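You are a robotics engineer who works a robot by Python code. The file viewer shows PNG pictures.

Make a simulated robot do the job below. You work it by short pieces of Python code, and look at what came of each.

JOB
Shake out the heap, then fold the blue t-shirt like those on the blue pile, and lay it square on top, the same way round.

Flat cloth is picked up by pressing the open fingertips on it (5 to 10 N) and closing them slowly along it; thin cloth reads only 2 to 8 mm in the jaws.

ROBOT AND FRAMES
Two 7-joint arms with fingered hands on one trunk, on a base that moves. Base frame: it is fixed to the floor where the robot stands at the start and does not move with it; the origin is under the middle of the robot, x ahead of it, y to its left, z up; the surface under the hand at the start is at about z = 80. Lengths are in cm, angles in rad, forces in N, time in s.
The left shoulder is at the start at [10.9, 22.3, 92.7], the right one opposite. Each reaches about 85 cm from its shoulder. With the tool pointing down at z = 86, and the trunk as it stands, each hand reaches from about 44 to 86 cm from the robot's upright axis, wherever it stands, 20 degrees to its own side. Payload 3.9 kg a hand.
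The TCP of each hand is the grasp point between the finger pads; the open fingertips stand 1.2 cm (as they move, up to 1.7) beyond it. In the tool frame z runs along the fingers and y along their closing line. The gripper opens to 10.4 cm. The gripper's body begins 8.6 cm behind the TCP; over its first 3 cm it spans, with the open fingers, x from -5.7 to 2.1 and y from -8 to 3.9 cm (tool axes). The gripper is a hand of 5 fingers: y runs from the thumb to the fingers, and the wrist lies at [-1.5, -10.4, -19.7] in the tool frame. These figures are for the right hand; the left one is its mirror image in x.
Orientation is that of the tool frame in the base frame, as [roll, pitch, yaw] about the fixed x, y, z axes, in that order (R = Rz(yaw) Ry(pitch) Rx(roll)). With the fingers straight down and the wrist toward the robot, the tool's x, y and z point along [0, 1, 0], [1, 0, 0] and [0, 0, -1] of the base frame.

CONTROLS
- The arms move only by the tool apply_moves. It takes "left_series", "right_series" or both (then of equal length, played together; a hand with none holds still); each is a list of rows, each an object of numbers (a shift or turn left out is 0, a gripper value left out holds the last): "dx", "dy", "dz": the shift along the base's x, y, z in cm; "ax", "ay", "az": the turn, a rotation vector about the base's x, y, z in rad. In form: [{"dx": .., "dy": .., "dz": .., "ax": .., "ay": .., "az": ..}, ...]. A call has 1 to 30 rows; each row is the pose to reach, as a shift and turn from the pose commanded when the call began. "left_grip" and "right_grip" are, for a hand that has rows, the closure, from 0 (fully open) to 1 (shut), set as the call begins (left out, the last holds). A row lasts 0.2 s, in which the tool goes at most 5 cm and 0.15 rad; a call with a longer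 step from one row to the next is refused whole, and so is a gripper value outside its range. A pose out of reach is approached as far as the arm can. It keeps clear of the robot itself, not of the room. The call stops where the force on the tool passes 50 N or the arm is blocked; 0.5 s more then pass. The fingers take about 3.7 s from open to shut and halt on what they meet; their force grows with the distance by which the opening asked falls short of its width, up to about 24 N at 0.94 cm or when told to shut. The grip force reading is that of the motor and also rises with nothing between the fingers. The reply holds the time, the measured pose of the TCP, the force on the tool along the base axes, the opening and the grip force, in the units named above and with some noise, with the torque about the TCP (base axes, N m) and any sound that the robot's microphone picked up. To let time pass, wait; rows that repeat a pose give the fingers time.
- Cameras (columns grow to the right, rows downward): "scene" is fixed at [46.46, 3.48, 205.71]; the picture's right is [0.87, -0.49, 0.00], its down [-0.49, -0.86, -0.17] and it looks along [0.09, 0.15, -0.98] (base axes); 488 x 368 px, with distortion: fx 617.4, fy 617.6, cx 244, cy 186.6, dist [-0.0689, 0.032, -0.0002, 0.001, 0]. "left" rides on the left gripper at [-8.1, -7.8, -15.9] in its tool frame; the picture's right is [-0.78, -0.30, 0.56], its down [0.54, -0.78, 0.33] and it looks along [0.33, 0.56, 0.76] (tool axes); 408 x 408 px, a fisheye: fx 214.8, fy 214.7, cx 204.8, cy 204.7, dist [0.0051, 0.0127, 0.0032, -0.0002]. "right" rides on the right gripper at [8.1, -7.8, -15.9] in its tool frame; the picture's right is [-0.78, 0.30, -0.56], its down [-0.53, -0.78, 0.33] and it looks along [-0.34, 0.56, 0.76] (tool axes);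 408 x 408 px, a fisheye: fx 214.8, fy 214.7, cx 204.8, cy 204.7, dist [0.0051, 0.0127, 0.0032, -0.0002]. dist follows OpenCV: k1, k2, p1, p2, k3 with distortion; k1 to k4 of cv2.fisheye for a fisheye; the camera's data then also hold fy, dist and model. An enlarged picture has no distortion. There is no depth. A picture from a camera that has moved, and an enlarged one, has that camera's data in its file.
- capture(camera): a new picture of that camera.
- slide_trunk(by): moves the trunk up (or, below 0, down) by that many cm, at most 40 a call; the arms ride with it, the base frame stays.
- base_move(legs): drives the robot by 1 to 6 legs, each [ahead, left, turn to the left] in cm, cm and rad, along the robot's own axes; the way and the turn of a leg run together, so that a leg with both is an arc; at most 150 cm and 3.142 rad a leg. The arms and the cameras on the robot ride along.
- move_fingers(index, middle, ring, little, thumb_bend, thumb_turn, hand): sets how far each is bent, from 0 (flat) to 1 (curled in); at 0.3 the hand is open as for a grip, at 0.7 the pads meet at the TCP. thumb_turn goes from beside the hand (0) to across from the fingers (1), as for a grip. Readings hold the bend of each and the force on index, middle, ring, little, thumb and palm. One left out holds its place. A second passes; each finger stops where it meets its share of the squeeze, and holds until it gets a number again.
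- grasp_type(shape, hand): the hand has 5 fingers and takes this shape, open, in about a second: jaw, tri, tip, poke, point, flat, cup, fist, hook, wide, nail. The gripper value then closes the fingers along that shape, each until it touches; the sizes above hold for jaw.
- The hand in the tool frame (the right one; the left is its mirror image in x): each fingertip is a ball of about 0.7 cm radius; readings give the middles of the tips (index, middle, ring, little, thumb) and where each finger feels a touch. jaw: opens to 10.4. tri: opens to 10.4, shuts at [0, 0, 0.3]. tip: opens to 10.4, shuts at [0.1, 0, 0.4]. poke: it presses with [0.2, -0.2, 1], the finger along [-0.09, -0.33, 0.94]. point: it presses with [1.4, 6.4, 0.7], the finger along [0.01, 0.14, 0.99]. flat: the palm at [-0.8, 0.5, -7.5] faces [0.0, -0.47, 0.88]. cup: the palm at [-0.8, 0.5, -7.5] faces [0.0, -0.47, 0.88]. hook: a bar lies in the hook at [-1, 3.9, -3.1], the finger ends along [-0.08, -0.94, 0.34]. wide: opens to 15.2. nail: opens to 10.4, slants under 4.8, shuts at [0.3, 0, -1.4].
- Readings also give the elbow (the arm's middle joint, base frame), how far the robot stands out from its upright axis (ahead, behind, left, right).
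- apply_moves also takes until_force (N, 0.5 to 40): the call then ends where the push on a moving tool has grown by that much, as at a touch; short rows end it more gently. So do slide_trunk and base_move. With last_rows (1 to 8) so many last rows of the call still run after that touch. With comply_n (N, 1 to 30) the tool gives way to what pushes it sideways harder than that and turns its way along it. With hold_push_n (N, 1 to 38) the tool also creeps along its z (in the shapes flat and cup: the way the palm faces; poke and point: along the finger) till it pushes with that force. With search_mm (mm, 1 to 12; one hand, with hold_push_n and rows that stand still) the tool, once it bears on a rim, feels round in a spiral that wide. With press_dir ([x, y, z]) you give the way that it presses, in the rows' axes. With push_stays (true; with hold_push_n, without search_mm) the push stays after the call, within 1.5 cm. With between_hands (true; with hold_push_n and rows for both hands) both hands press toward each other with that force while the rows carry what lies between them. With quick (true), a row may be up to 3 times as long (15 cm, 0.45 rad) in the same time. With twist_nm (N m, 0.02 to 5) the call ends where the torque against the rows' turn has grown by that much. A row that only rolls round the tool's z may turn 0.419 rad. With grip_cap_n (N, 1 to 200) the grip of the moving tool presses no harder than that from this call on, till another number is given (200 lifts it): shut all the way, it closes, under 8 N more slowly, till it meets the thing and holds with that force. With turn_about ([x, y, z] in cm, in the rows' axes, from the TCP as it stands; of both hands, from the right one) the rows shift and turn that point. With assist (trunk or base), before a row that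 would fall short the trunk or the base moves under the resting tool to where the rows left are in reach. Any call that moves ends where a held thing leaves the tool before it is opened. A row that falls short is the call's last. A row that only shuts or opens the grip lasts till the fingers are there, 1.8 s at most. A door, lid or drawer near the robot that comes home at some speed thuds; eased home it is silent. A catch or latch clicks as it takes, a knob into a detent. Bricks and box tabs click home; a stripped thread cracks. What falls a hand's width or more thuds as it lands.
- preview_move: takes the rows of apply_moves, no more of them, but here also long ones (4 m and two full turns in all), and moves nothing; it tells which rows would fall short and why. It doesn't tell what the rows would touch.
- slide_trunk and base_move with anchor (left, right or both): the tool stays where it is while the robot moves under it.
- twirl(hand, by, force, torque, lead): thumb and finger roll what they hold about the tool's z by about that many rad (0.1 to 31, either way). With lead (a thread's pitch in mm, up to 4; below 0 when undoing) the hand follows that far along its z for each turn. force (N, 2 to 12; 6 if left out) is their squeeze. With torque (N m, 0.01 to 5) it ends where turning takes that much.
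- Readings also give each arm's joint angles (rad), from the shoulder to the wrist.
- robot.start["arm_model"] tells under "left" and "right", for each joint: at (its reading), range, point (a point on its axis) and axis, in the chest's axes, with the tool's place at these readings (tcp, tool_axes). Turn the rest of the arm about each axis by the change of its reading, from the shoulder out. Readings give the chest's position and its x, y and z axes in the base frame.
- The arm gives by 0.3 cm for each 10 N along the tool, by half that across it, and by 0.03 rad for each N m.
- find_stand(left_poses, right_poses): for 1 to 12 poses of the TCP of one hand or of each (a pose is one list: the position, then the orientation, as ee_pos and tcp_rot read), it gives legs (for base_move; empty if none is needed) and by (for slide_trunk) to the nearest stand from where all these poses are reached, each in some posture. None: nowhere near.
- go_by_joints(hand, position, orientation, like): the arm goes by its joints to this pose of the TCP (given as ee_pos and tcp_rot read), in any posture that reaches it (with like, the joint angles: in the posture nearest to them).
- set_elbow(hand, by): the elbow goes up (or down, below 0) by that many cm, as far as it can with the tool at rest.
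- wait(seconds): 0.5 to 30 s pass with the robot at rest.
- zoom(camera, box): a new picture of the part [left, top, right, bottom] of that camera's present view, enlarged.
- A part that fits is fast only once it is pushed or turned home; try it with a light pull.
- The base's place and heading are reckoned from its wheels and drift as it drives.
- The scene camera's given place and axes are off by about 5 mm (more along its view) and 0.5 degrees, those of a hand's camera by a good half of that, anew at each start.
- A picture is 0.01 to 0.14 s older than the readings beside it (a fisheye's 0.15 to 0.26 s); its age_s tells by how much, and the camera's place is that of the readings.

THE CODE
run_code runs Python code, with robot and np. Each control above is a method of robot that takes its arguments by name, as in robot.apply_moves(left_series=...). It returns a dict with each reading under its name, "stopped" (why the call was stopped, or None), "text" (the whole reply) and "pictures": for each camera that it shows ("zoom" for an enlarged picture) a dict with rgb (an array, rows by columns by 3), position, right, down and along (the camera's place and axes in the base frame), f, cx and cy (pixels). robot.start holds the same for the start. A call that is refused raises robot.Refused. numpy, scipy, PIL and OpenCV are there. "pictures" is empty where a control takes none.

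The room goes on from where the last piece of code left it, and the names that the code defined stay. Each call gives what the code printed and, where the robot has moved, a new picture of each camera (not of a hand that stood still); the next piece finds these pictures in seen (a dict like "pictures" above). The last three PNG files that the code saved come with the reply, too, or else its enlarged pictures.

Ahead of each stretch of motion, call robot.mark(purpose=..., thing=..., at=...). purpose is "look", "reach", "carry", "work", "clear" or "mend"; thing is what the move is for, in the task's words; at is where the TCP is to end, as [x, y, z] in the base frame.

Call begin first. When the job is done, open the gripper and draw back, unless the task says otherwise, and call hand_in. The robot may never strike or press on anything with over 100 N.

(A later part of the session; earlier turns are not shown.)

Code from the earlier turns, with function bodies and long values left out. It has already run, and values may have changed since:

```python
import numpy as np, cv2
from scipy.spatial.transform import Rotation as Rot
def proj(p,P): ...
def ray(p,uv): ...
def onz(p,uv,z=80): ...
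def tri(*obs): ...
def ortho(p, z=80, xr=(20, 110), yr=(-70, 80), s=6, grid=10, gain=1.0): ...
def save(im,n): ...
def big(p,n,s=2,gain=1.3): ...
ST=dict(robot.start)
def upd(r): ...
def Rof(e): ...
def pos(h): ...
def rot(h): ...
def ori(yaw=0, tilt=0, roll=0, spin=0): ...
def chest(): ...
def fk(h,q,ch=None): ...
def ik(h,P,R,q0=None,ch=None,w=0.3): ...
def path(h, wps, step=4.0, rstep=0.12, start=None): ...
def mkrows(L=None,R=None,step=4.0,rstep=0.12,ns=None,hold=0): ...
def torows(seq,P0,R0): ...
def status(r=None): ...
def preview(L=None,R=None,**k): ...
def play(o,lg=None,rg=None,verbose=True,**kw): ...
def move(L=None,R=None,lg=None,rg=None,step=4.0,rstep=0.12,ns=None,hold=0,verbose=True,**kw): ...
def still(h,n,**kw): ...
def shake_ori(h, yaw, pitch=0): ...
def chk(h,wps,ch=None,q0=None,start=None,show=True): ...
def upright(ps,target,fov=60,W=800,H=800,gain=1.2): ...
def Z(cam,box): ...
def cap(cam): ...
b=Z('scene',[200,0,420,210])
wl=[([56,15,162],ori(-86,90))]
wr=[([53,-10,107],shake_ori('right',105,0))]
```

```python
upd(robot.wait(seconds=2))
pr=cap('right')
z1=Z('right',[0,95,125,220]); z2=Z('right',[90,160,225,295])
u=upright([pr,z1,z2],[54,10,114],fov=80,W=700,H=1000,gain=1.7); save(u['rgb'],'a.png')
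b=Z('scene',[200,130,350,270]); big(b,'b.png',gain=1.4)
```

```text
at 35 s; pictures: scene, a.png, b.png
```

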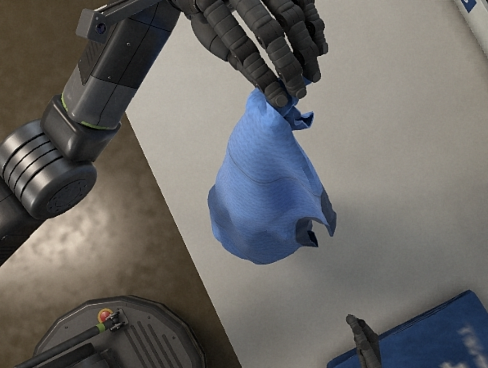

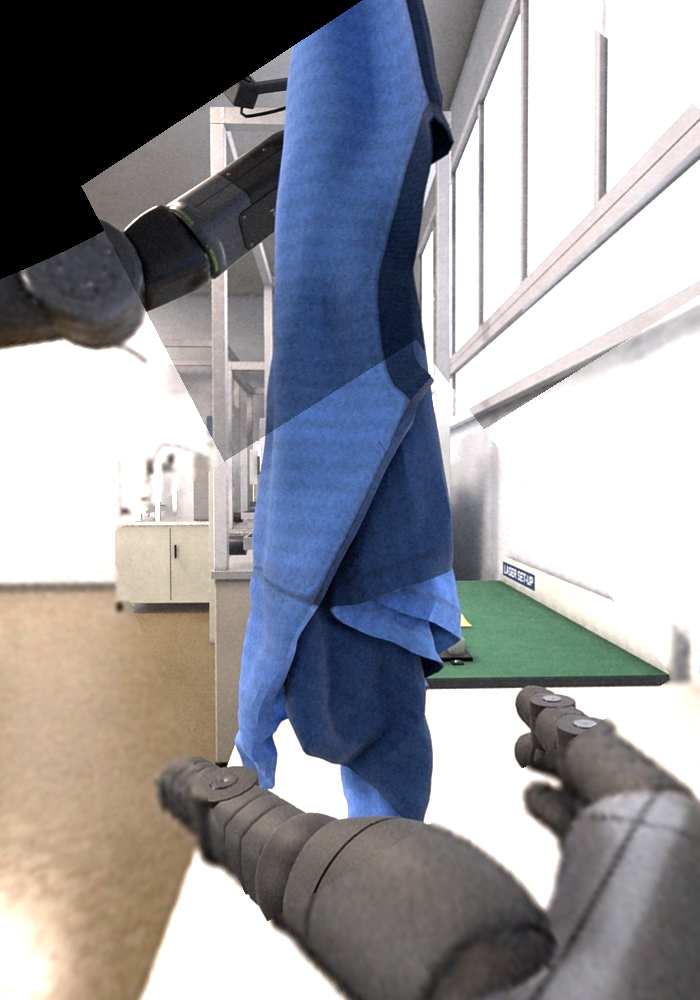

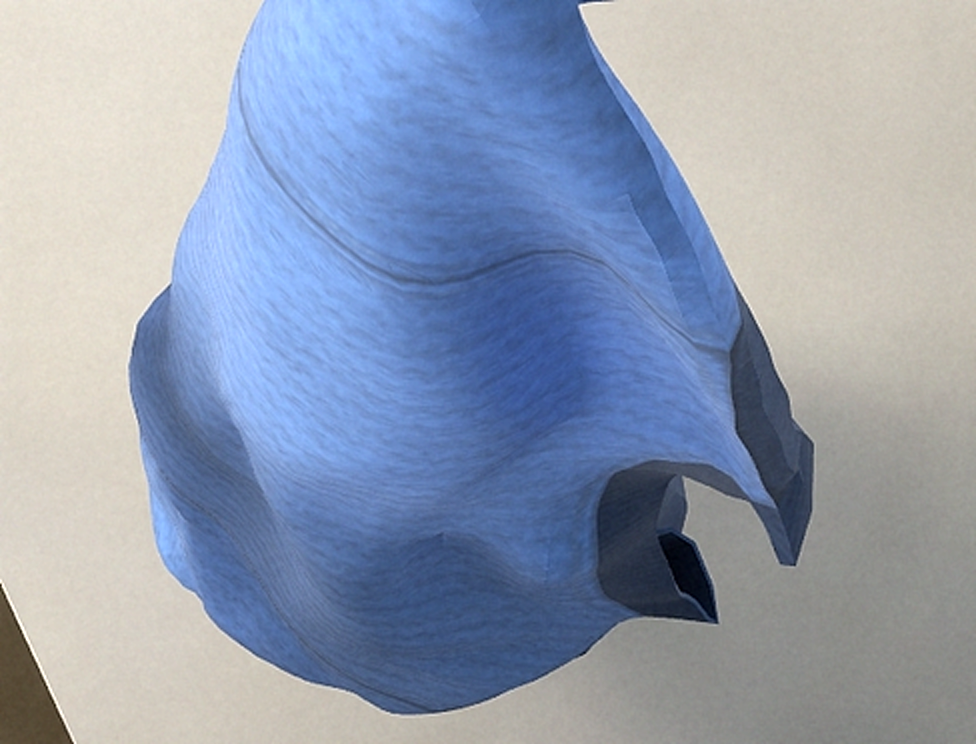

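```python
print('neck B',tri((u,(431,378)),(b,(717/2,623/2))))
print('shoulder B',tri((u,(320,603)),(b,(402/2,713/2))))
print('mid shoulder',tri((u,(372,492)),(b,(560/2,668/2))))
print(onz(b,np.array([(402,713),(350,675),(310,640),(270,585),(220,535),(180,490)])/2,108))
print(proj(u,[[50,6,108],[52,6,108],[50,8,108]]))
```

```text
neck B (array([ 58.17,   4.31, 120.86]), [0.42, 0.42])
shoulder B (array([ 51.39,   6.6 , 108.17]), [0.45, 0.45])
mid shoulder (array([ 54.87,   5.36, 114.6 ]), [0.2, 0.2])
[[ 50.95   6.63 108.  ]
 [ 50.16   8.36 108.  ]
 [ 49.64   9.85 108.  ]
 [ 49.41  11.86 108.  ]
 [ 48.85  13.9  108.  ]
 [ 48.47  15.68 108.  ]]
[[287.91474229 609.21246834]
 [323.44175205 608.29837182]
 [287.33581054 602.05859171]]
at 35 s; pictures: none, as the robot has not moved
```

```python
RG=shake_ori('right',108,0)
G=np.array([51.1,8.9,109.5]); dz=RG.apply([0,0,1])
u_prev=u
r=move(R=[(G-7*dz,RG)],rg=0.4,ns=[7],hold=1)
pr=cap('right')
z2=Z('right',[90,160,235,305])
u=upright([pr,z2],[52,9,109],fov=60,W=900,H=900,gain=1.7); save(u['rgb'],'a.png')
b=Z('scene',[200,160,360,320]); big(b,'b.png',gain=1.4)
```

```text
left [55.99, 15.04, 162.08] [1.564, 0.0, 0.068] F [3.4, -0.2, -3.7] w 0.0 gf 23.7 ff [0.0, 0.1, 0.1, 0.0, 0.1, 0.0] q [ 1.74  0.2   0.06  0.56  2.08 -1.28 -0.88] el [32.4, 28.8, 133.3]
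right [53.21, 2.2, 109.42] [0.02, -1.567, -1.278] F [-0.9, -0.5, -0.2] w 6.25 gf 0.0 ff [0.0, 0.1, 0.1, 0.1, 0.1, 0.1] q [ 1.39  0.59 -1.85  1.37 -2.48 -0.57 -0.83] el [28.8, -38.8, 120.2]
t 37.3 base [0.2, 0.06, 0.001] chest [-2.61, 0.01, 125.94] trunk [-37.3, 1.9]
at 37 s; pictures: scene, right, a.png, b.png
```

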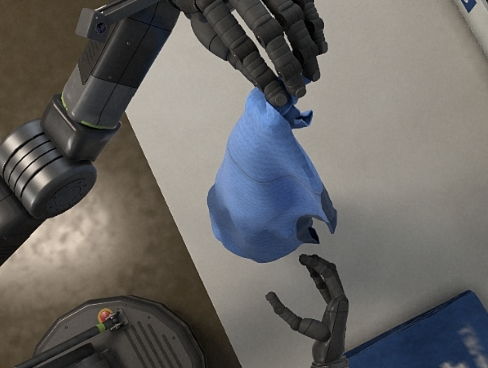

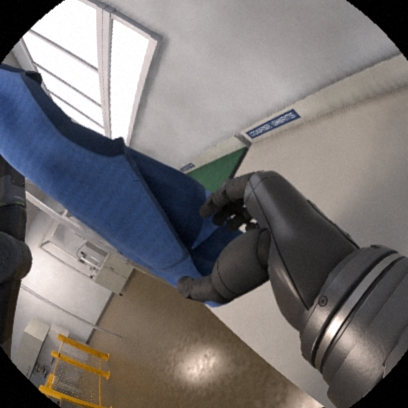

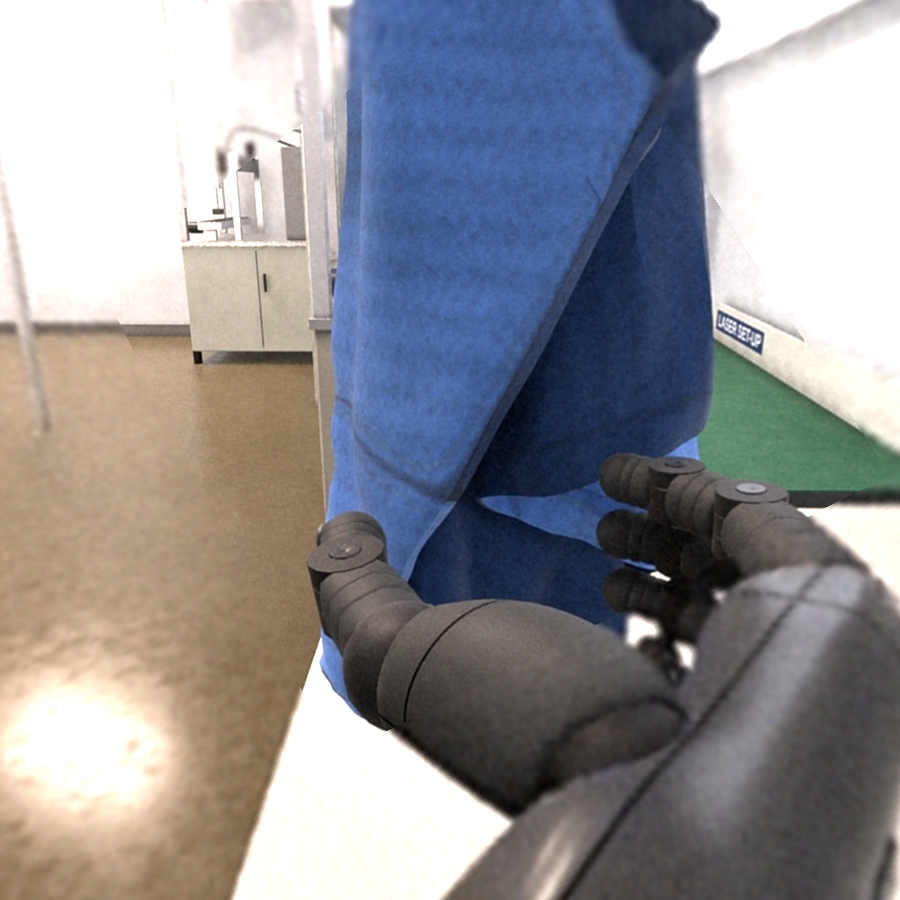

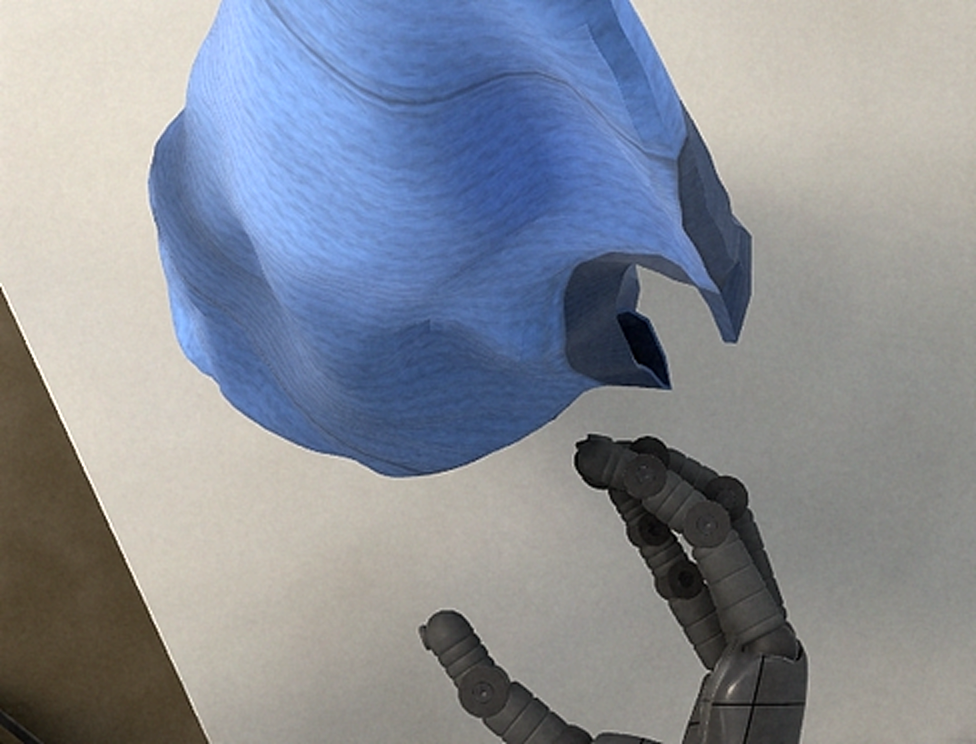

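```python
print('hem tip',tri((u_prev,(333,606)),(u,(480,499))))
print('shoulder',tri((u_prev,(320,603)),(u,(454,501))), tri((b,(405/2,476/2)),(u,(454,501))))
```

```text
hem tip (array([ 52.8 ,   7.7 , 107.76]), [0.1, 0.1])
shoulder (array([ 51.91,   6.6 , 108.18]), [0.07, 0.07]) (array([ 51.75,   6.56, 108.18]), [0.23, 0.23])
at 37 s; pictures: none, as the robot has not moved
```

```python
print('hem far',tri((u_prev,(455,572)),(u,(702,436))))
print('hem mid',tri((u_prev,(362,602)),(u,(550,497))))
z3=Z('right',[150,185,222,262])
u3=upright([pr,z2,z3],[53.5,7.5,110.5],fov=26,W=900,H=900,gain=2.6); save(u3['rgb'],'a.png')
print(u['position'],u_prev['position'])
```

```text
hem far (array([ 60.39,   8.6 , 109.49]), [0.06, 0.06])
hem mid (array([ 54.54,   6.16, 108.35]), [0.32, 0.32])
[ 50.57 -15.42 117.47] [ 49.45 -27.45 115.18]
at 37 s; pictures: a.png
```

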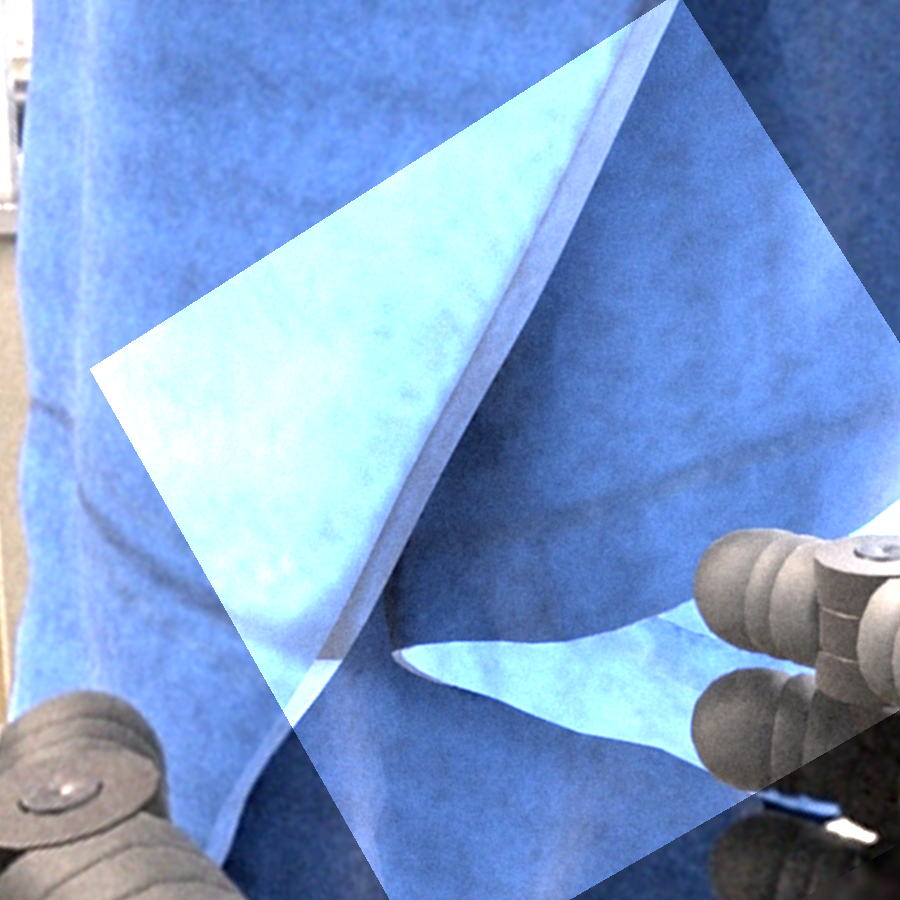

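```python
im=np.clip(cv2.resize(b['rgb'],None,fx=2,fy=2)*1.4,0,255).astype(np.uint8)
for uv,col in (((702,436),(255,0,0)),((550,497),(0,255,0)),((480,499),(255,255,0)),((712,340),(255,0,255))):
    d=ray(u,uv)[0]
    for y in range(6,32,2):
        P=u['position']+d*(y-u['position'][1])/d[1]
        q=proj(b,P)*2; cv2.circle(im,tuple(int(t) for t in q),4,col,-1); cv2.putText(im,str(y),(int(q[0])+5,int(q[1])),0,0.45,col,1)
save(im,'b.png')
```

```text
at 37 s; pictures: b.png
```

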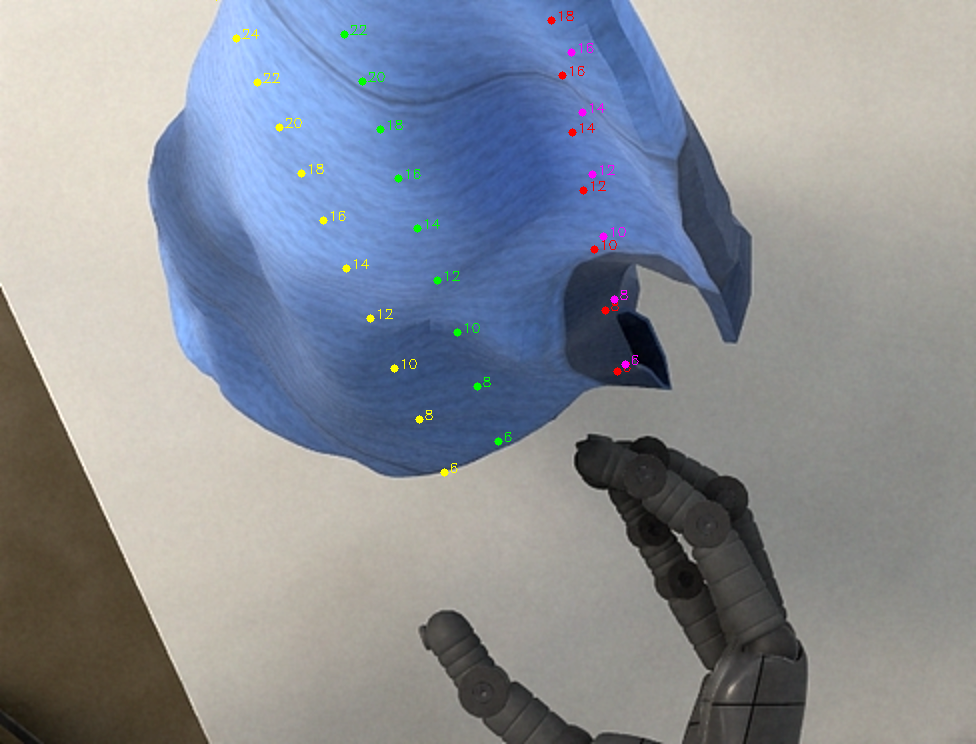

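```python
RG=shake_ori('right',112,0)
G=np.array([52.4,7.9,111.3]); dz=RG.apply([0,0,1])
robot.mark(purpose='reach',thing="the t-shirt's free shoulder",at=G.tolist())
r=move(R=[(G-4*dz,RG),(G,RG)],rg=0.68,ns=[5,4])
pr=cap('right')
z2=Z('right',[130,170,250,290])
u=upright([pr,z2],G,fov=45,W=900,H=900,gain=1.5); save(u['rgb'],'a.png')
b=Z('scene',[240,190,350,300]); big(b,'b.png',gain=1.4)
```

```text
left [55.99, 15.11, 162.06] [1.562, 0.0, 0.068] F [3.3, 0.0, -3.7] w 0.0 gf 24.0 ff [0.0, 0.0, 0.0, 0.0, 0.1, 0.0] q [ 1.74  0.2   0.06  0.56  2.08 -1.28 -0.88] el [32.4, 28.8, 133.3]
right [52.39, 7.95, 111.23] [2.369, -1.563, 2.729] F [-0.8, -0.7, -0.2] w 3.29 gf 0.3 ff [0.0, 0.1, 0.0, 0.0, 0.0, 0.0] q [ 1.43  0.46 -1.86  1.34 -2.49 -0.55 -0.79] el [30.8, -35.2, 121.1]
t 39.6 base [0.2, 0.06, 0.001] chest [-2.6, 0.07, 125.94] trunk [-37.3, 1.9]
at 41 s; pictures: scene, right, a.png, b.png
```

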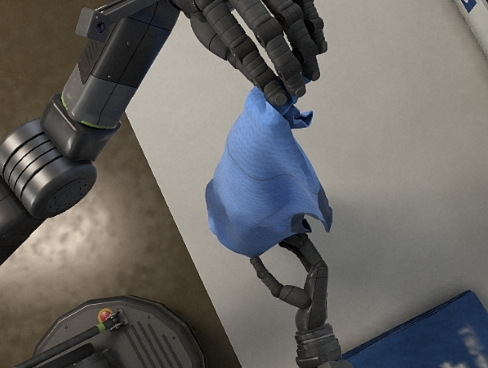

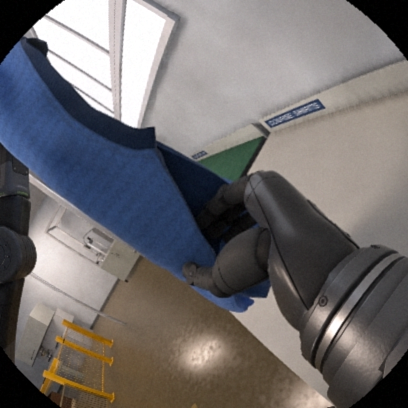

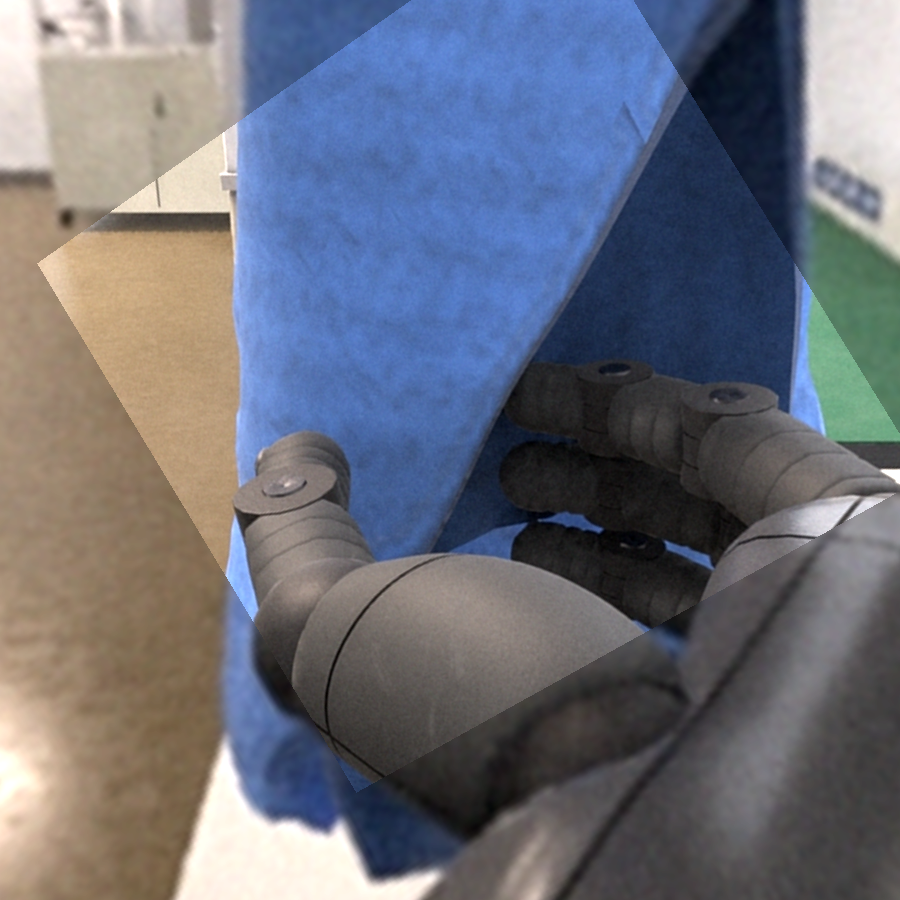

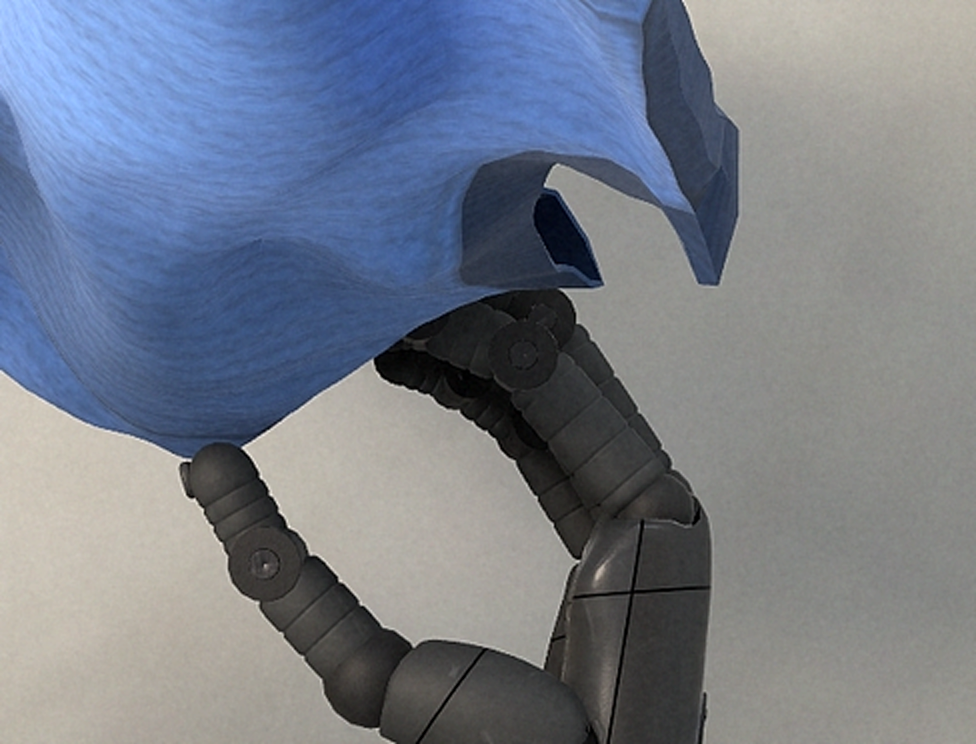

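```python
def curve_match(pa,pts_a,pb,poly_b):
    poly=np.array(poly_b,float); dense=np.concatenate([np.linspace(poly[i],poly[i+1],40) for i in range(len(poly)-1)])
    db=ray(pb,dense); ob=np.asarray(pb['position']); oa=np.asarray(pa['position']); out=[]
    for uv in pts_a:
        da=ray(pa,uv)[0]; n=np.cross(da,db); dist=np.abs(n@(ob-oa))/np.linalg.norm(n,axis=1)
        i=dist.argmin(); out.append(tri((pa,uv),(pb,dense[i])))
    return out
def totool(h,P): return np.round(rot(h).inv().apply(np.array(P)-pos(h)),2)
for P,e in curve_match(u,[(440,545),(480,450),(520,375),(570,290),(625,185),(690,70)],b,np.array([(190,458),(235,450),(290,412),(350,376),(420,322),(485,294),(520,288)])/2):
    print(P,e,totool('right',P))
print(ST['right_fingertips'])
```

```text
[ 52.2    7.77 109.43] [0.0, 0.0] [-1.8  -0.25 -0.09]
[ 52.92   7.74 111.35] [0.01, 0.01] [ 0.12  0.41 -0.39]
[ 53.61   7.69 112.78] [0.01, 0.01] [ 1.54  1.04 -0.71]
[ 54.4    7.68 114.28] [0.0, 0.0] [ 3.03  1.78 -1.02]
[ 55.23   7.74 116.  ] [0.01, 0.01] [ 4.75  2.58 -1.29]
[ 56.12   7.68 117.77] [0.01, 0.01] [ 6.51  3.39 -1.69]
[[0.66, 2.4, 0.36], [-1.12, 2.31, 0.37], [-2.72, 2.42, -0.06], [-4.23, 2.63, -1.24], [0.0, -2.4, 0.25]]
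at 41 s; pictures: none, as the robot has not moved
```

```python
G2=G+RG.apply([0.4,-0.9,1.6])
r=move(R=[(G2,RG)],ns=[2])
pr=cap('right')
z2=Z('right',[130,170,250,290])
u=upright([pr,z2],G2,fov=45,W=900,H=900,gain=1.5); save(u['rgb'],'a.png')
b=Z('scene',[230,185,340,295]); big(b,'b.png',gain=1.4)
```

```text
left [55.96, 15.1, 162.07] [1.562, 0.0, 0.068] F [3.3, -0.2, -3.7] w 0.0 gf 24.6 ff [0.1, 0.0, 0.0, 0.1, 0.0, 0.1] q [ 1.74  0.2   0.06  0.56  2.08 -1.28 -0.88] el [32.4, 28.8, 133.3]
right [50.98, 8.96, 111.78] [-0.785, -1.568, -0.402] F [-0.7, -0.6, -0.6] w 3.29 gf 0.0 ff [0.1, 0.1, 0.0, 0.0, 0.0, 0.0] q [ 1.42  0.48 -1.83  1.41 -2.47 -0.48 -0.82] el [30.6, -35.5, 120.8]
t 41.9 base [0.2, 0.06, 0.001] chest [-2.62, 0.06, 125.94] trunk [-37.3, 1.9]
at 44 s; pictures: scene, right, a.png, b.png
```

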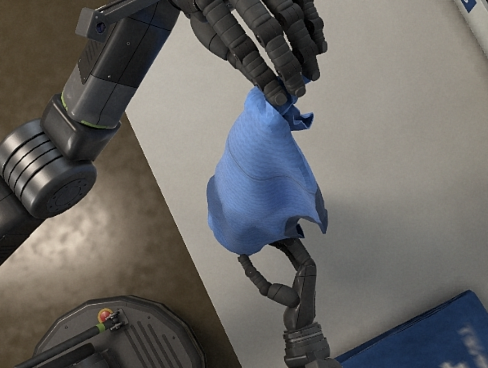

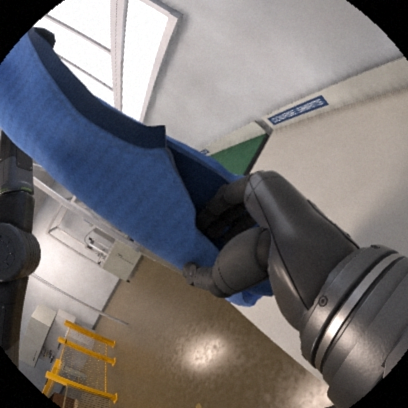

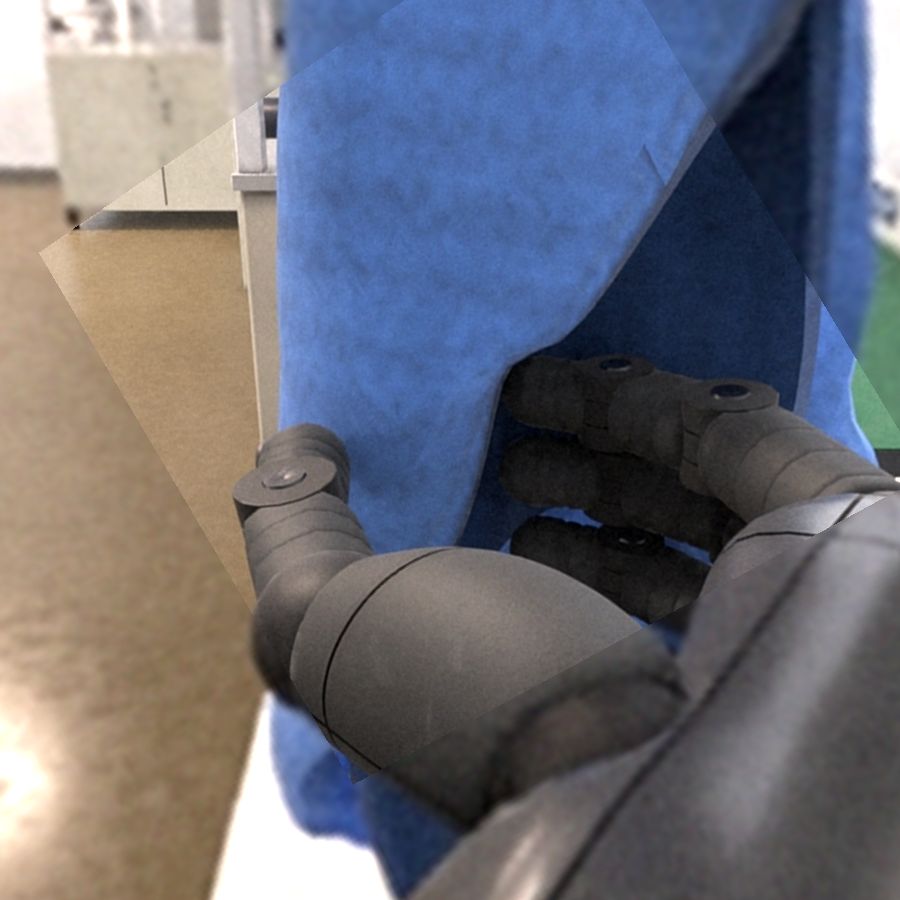

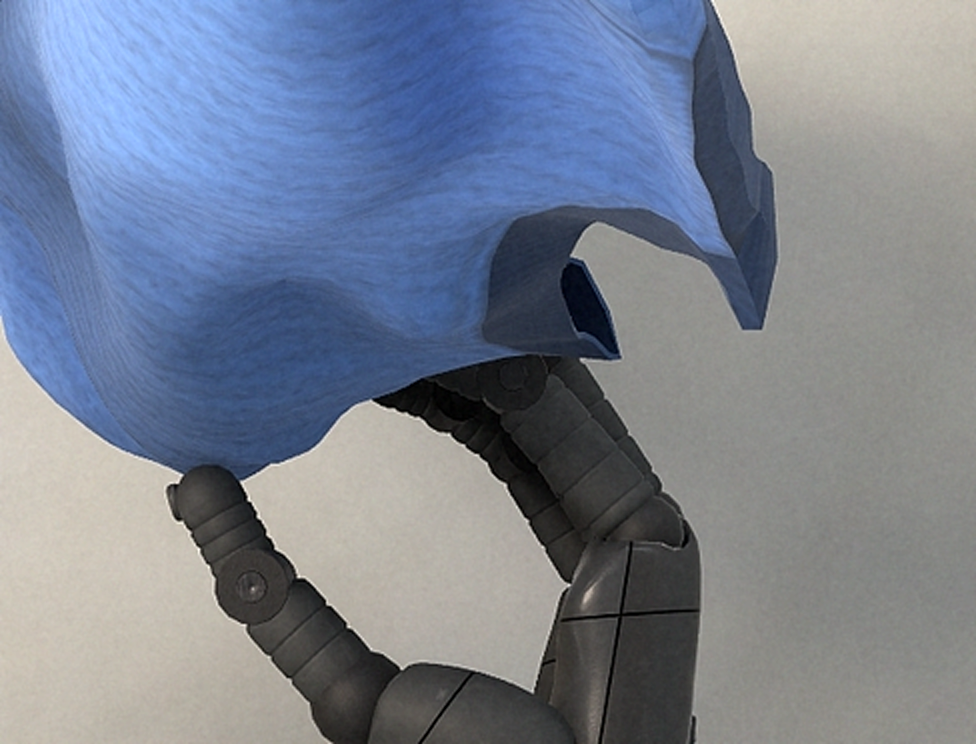

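```python
r=move(R=[(G2+RG.apply([0,0,0.4]),RG)],rg=1.0,ns=[2],hold=5)
print(ST['right_fingertips'])
robot.mark(purpose='work',thing="the t-shirt: draw its shoulder out",at=[53,-2,116])
r=move(R=[([53,-2,117],shake_ori('right',108,0))],ns=[5],hold=1)
pr=cap('right')
z2=Z('right',[120,160,260,300])
u=upright([pr,z2],pos('right'),fov=60,W=900,H=900,gain=1.5); save(u['rgb'],'a.png')
b=Z('scene',[230,185,370,325]); big(b,'b.png',gain=1.4)
```

```text
left [55.99, 15.09, 162.06] [1.564, 0.0, 0.07] F [3.3, -0.3, -3.9] w 0.0 gf 24.0 ff [0.1, 0.0, 0.0, 0.1, 0.0, 0.0] q [ 1.74  0.2   0.06  0.56  2.08 -1.28 -0.88] el [32.4, 28.8, 133.3]
right [50.87, 9.43, 111.63] [-0.785, -1.568, -0.402] F [-0.8, -0.6, -0.2] w 0.0 gf 23.4 ff [0.0, 0.0, 0.0, 0.1, 0.1, 0.0] q [ 1.41  0.46 -1.82  1.41 -2.47 -0.47 -0.83] el [30.7, -35.3, 120.6]
t 45.5 base [0.2, 0.06, 0.001] chest [-2.6, 0.05, 125.94] trunk [-37.3, 1.9]
[[0.4, 0.5, 0.49], [-1.27, 0.37, 0.62], [-2.69, -0.03, 0.13], [-4.3, 0.26, -1.19], [-0.07, -0.95, 0.38]]
left [55.96, 14.98, 162.1] [1.564, 0.0, 0.07] F [3.6, 0.0, -3.7] w 0.0 gf 24.0 ff [0.1, 0.0, 0.0, 0.1, 0.0, 0.0] q [ 1.74  0.2   0.06  0.56  2.08 -1.28 -0.88] el [32.4, 28.8, 133.3]
right [52.96, -1.92, 117.05] [-3.121, -1.569, 1.868] F [-1.0, -0.6, -0.5] w 0.0 gf 24.1 ff [0.1, 0.0, 0.0, 0.0, 0.0, 0.0] q [ 1.6   0.71 -1.93  1.5  -2.51 -0.58 -0.67] el [27.1, -42.3, 125.9]
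t 47.8 base [0.2, 0.06, 0.001] chest [-2.62, -0.03, 125.94] trunk [-37.3, 1.9]
at 50 s; pictures: scene, right, a.png, b.png
```

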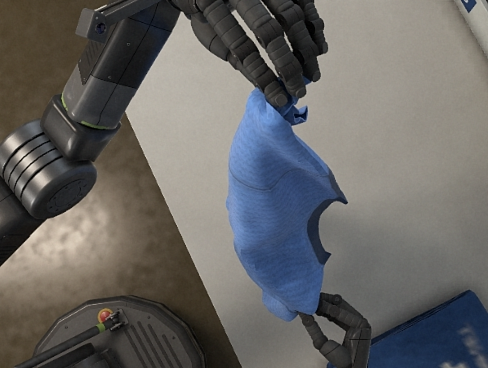

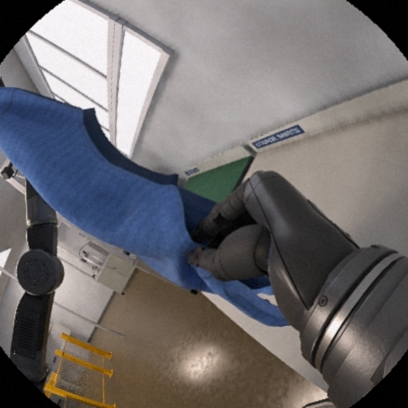

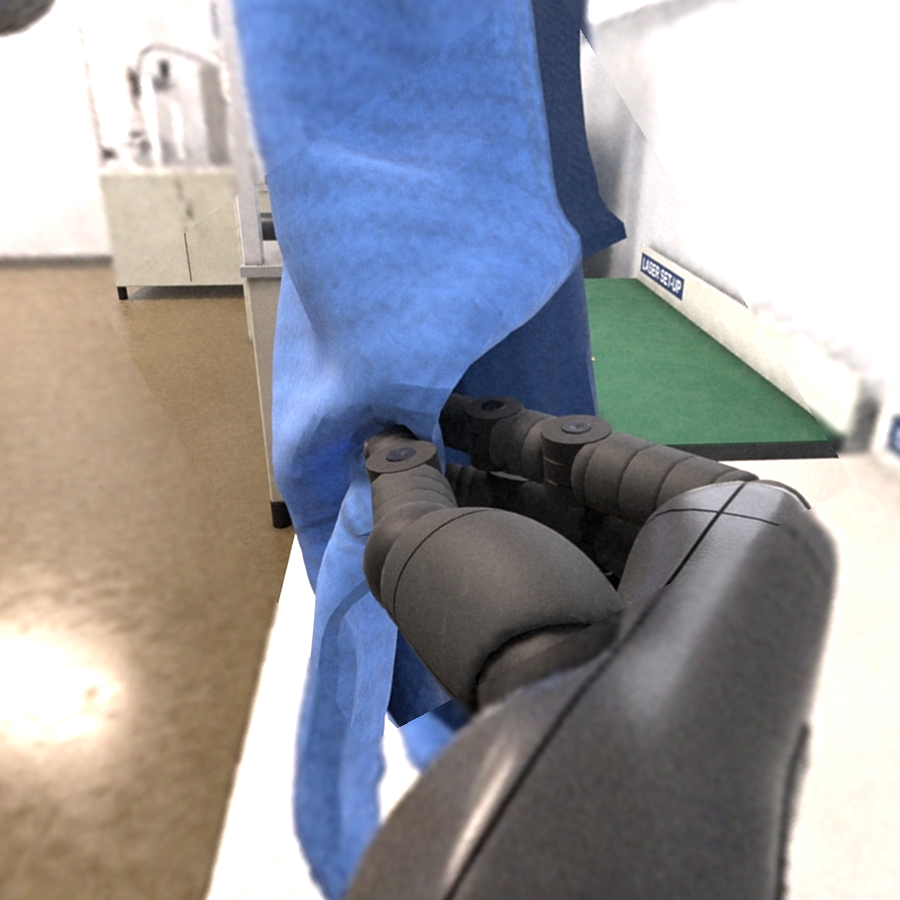

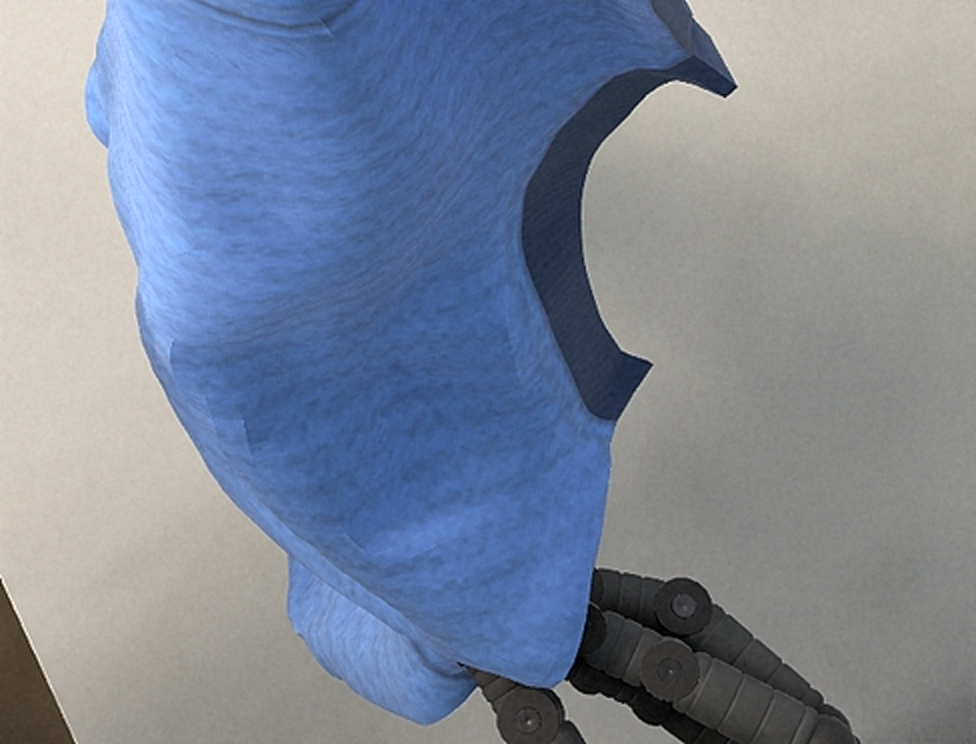

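```python
def lerpR(R0,R1,s): return Rot.from_rotvec((R1*R0.inv()).as_rotvec()*s)*R0
pl,pr_=pos('left'),pos('right'); c0=(pl+pr_)/2; v=pl-pr_; a0=np.arctan2(v[2],v[1]); print(np.linalg.norm(v),np.degrees(a0))
c1=np.array([55,12,148.]); a1=np.radians(-8)
RR1=ori(10,45); RL1=ori(-60,55)
wl=[];wr=[]
for s in np.linspace(0,1,5)[1:]:
    c=c0+(c1-c0)*s; a=a0+(a1-a0)*s; d=np.array([v[0]*(1-s),48.5*np.cos(a),48.5*np.sin(a)])
    wl.append((c+d/2,lerpR(rot('left'),RL1,s))); wr.append((c-d/2,lerpR(rot('right'),RR1,s)))
print([w[0].round(0) for w in wl],[w[0].round(0) for w in wr])
chk('left',wl);chk('right',wr); preview(L=wl,R=wr)
```

```text
48.209049980268226 69.43698618649405
[array([ 56.,  23., 160.]), array([ 55.,  30., 156.]), array([ 55.,  34., 151.]), array([ 55.,  36., 145.])] [array([ 53.,  -8., 123.]), array([ 54., -12., 131.]), array([ 54., -13., 141.]), array([ 55., -12., 151.])]
left 0 q [ 1.86  0.37 -0.02  0.36  2.   -1.45 -0.88] err 0.0 0.0 elbow [ 30.  34. 137.] wrist [ 53.  44. 153.]
left 1 q [ 1.92  0.5  -0.1   0.26  1.91 -1.58 -0.93] err 0.0 0.0 elbow [ 28.  38. 138.] wrist [ 50.  51. 152.]
left 2 q [ 1.77  0.62 -0.14  0.49  1.87 -1.61 -0.87] err 0.0 0.0 elbow [ 27.  41. 133.] wrist [ 48.  55. 150.]
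left 3 q [ 1.56  0.71 -0.14  0.8   1.84 -1.57 -0.79] err 0.0 0.0 elbow [ 26.  43. 128.] wrist [ 45.  56. 147.]
right 0 q [ 2.01  0.86 -2.15  1.69 -2.69 -0.3  -0.61] err 0.0 0.0 elbow [ 22. -46. 135.] wrist [ 45. -28. 127.]
right 1 q [ 2.56  0.75 -2.54  1.79 -2.8  -0.13 -0.51] err 0.0 0.0 elbow [ 16. -44. 146.] wrist [ 41. -28. 139.]
right 2 q [ 2.59  0.79 -2.17  1.76 -1.66  0.5  -1.95] err 0.7 0.04 elbow [ 15. -45. 146.] wrist [ 37. -24. 150.]
right 3 q [ 2.75  0.55 -2.18  1.62 -1.81  0.7  -1.97] err 0.0 0.0 elbow [ 13. -38. 152.] wrist [ 34. -17. 158.]
preview 16 rows: right hand would fall short: row 9, 10, 11, 12, 13, 14, 15, 16 (row 9: joint 3, 5 at its end (1 is at the shoulder); short by 1.1 cm and 0.052 rad; another posture of the arm reaches the last pose; with assist the robot looks for a place from which the rows are in reach)
left fingertips at the last pose, as now bent (base frame): [[54.9, 35.0, 144.8], [56.3, 35.6, 144.9], [57.4, 37.3, 144.6], [58.3, 38.9, 145.4], [54.9, 36.2, 143.5]]
right fingertips at the last pose, as now bent (base frame): [[55.6, -11.3, 151.4], [55.9, -13.3, 151.3], [55.6, -14.7, 151.3], [55.0, -16.4, 152.3], [54.6, -12.2, 150.4]]
at 51 s; pictures: scene
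```

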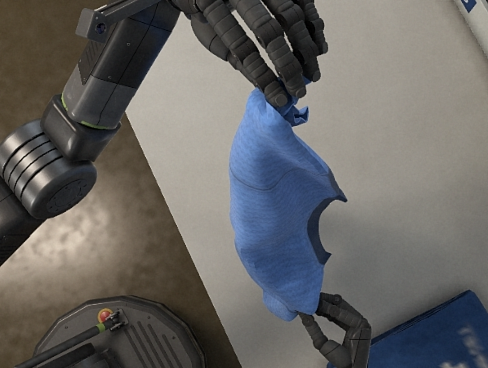

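```python
RR1=ori(15,40)
Rs=[shake_ori('right',75,0),lerpR(shake_ori('right',68,5),RR1,0.3),lerpR(shake_ori('right',68,5),RR1,0.65),RR1]
wr=[(w[0],R) for w,R in zip(wr,Rs)]
chk('right',wr); preview(L=wl,R=wr)
```

```text
right 0 q [ 0.97  0.89 -0.95  2.   -2.73  0.39 -0.74] err 0.0 0.0 elbow [ 20. -47. 114.] wrist [ 38. -24. 122.]
right 1 q [ 1.49  0.99 -1.16  2.03 -2.34  0.74 -1.23] err 0.0 0.0 elbow [ 21. -49. 125.] wrist [ 37. -25. 135.]
right 2 q [ 1.87  0.87 -1.21  1.83 -2.05  0.99 -1.85] err 0.0 0.0 elbow [ 22. -46. 133.] wrist [ 36. -24. 148.]
right 3 q [ 2.16  0.63 -1.28  1.52 -1.98  1.18 -2.39] err 0.0 0.0 elbow [ 24. -40. 142.] wrist [ 35. -19. 160.]
preview 20 rows: every row is in reach
left fingertips at the last pose, as now bent (base frame): [[54.9, 35.0, 144.8], [56.3, 35.6, 144.9], [57.4, 37.3, 144.6], [58.3, 38.9, 145.4], [54.9, 36.2, 143.5]]
right fingertips at the last pose, as now bent (base frame): [[55.5, -11.3, 151.3], [56.0, -13.2, 151.3], [55.8, -14.6, 151.3], [55.5, -16.4, 152.4], [54.6, -12.3, 150.4]]
at 51 s; pictures: scene
```

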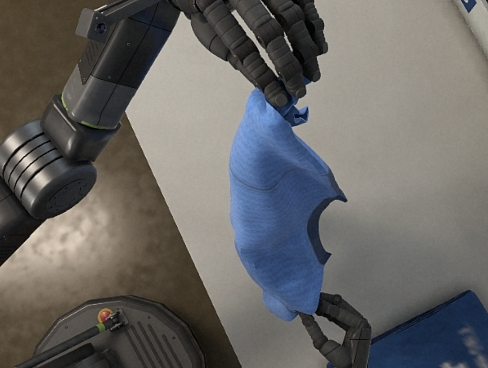

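```python
robot.mark(purpose='work',thing="the t-shirt: spread it between the hands",at=[55,-12,151])
r=move(L=wl,R=wr,hold=3)
```

```text
left [54.97, 36.0, 144.59] [2.183, 0.005, 0.522] F [1.9, -0.7, -1.9] w 0.0 gf 24.1 ff [0.0, 0.0, 0.1, 0.0, 0.0, 0.0] q [ 1.55  0.72 -0.15  0.82  1.84 -1.57 -0.77] el [26.0, 43.6, 127.4]
right [55.07, -12.02, 151.38] [2.445, -0.003, 1.833] F [-0.4, 0.0, -1.2] w 0.0 gf 24.3 ff [0.1, 0.1, 0.0, 0.0, 0.0, 0.0] q [ 2.07  0.61 -1.13  1.53 -2.04  1.26 -2.43] el [25.2, -39.5, 140.0]
t 56.8 base [0.2, 0.06, 0.001] chest [-2.7, 0.11, 125.83] trunk [-37.3, 1.9]
at 57 s; pictures: scene, right, left
```

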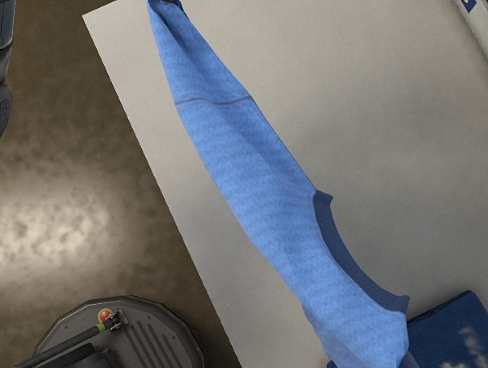

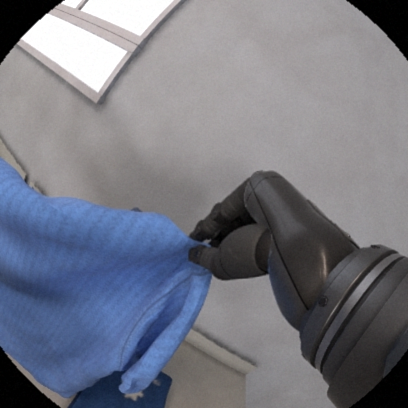

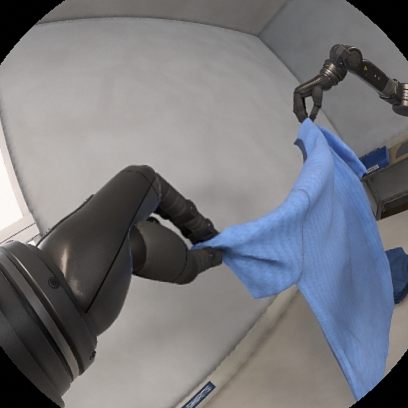

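```python
pl_=cap('left'); pr=cap('right')
ul=upright([pl_],[55,10,128],fov=95,W=900,H=900,gain=1.2); save(ul['rgb'],'a.png')
ur=upright([pr],[55,0,128],fov=100,W=900,H=900,gain=1.4); save(ur['rgb'],'b.png')
ps=cap('scene')
print('seam A top', tri((ps,(252,96)),(pl_,(283,203))))
```

```text
seam A top (array([ 56.74,  20.93, 142.02]), [1.07, 1.07])
at 58 s; pictures: a.png, b.png
```

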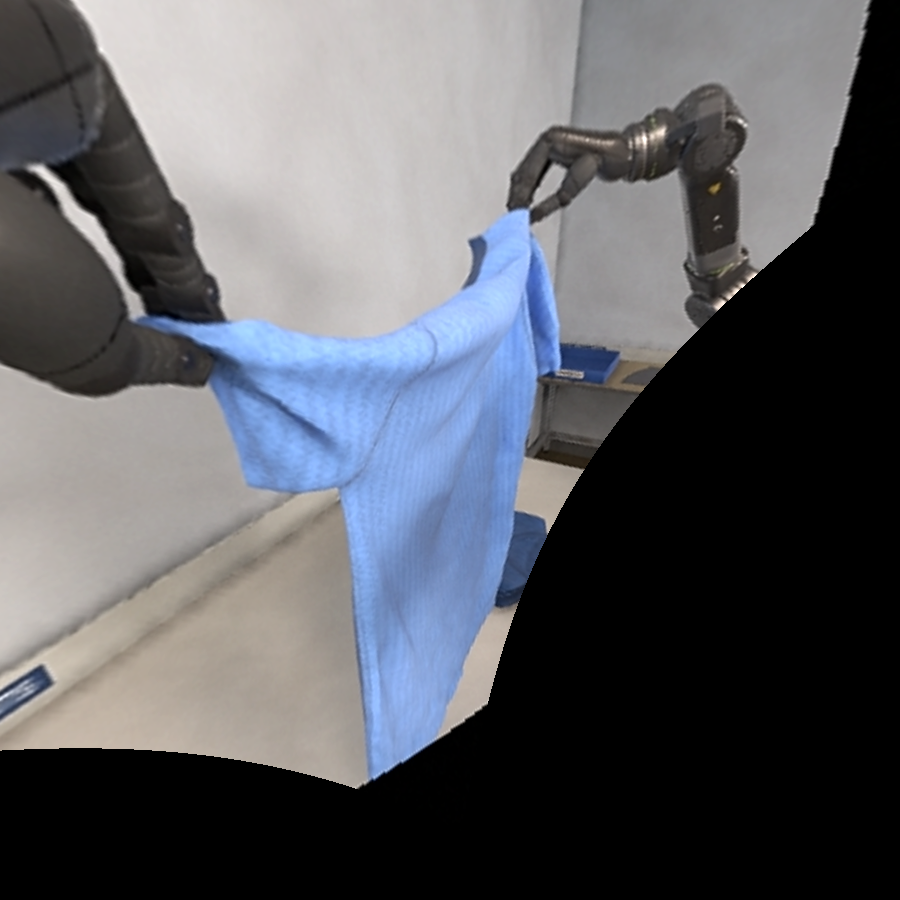

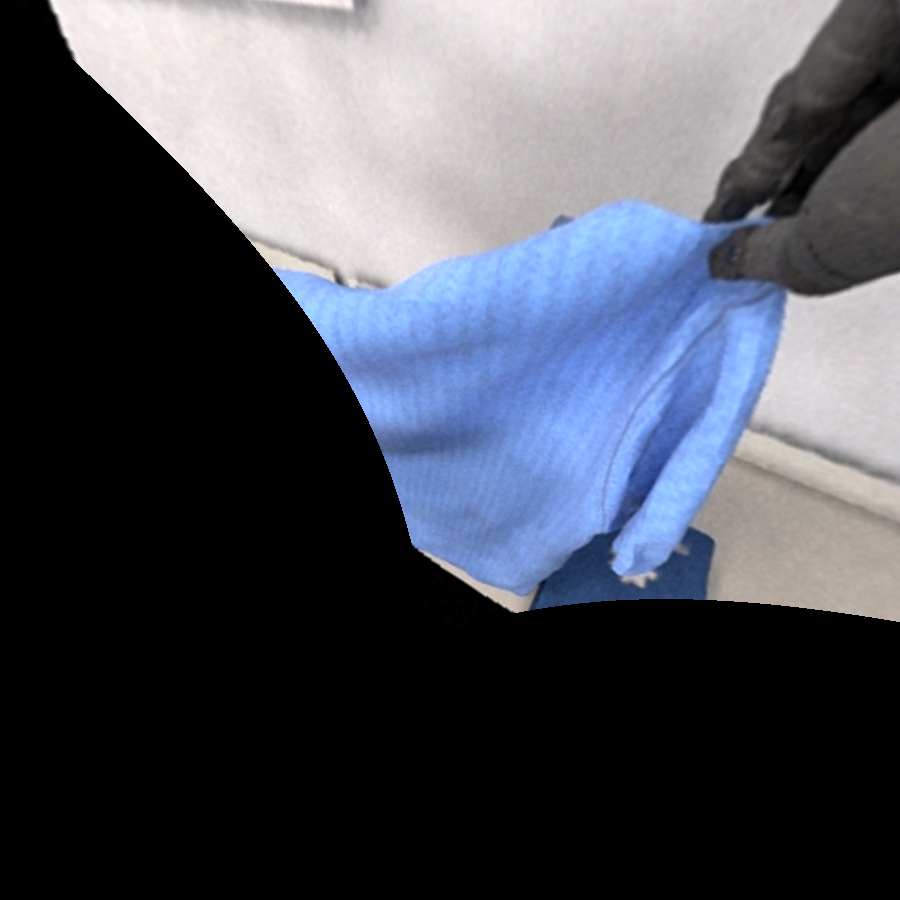

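```python
robot.mark(purpose='work',thing="the t-shirt: draw it taut",at=[55,40,150])
r=move(L=[([55,39.5,150],ori(-60,55))],ns=[4],hold=3)
pl_=cap('left')
ul=upright([pl_],[55,10,128],fov=95,W=900,H=900,gain=1.2); save(ul['rgb'],'a.png')
print(np.linalg.norm(pos('left')-pos('right')))
```

```text
left [55.14, 39.26, 149.55] [2.185, 0.001, 0.529] F [1.9, -1.1, -2.0] w 0.0 gf 23.9 ff [0.1, 0.1, 0.1, 0.0, 0.0, 0.1] q [ 2.04  0.64 -0.35  0.14  1.74 -1.7  -1.05] el [23.9, 41.4, 139.6]
right [55.08, -12.02, 151.33] [2.445, -0.003, 1.833] F [-0.5, 0.5, -0.8] w 0.0 gf 24.3 ff [0.1, 0.1, 0.0, 0.0, 0.0, 0.0] q [ 2.07  0.61 -1.13  1.53 -2.05  1.26 -2.43] el [25.2, -39.6, 140.0]
t 59.9 base [0.2, 0.06, 0.001] chest [-2.7, 0.14, 125.91] trunk [-37.3, 1.9]
51.31091891595784
at 61 s; pictures: scene, left, a.png
```

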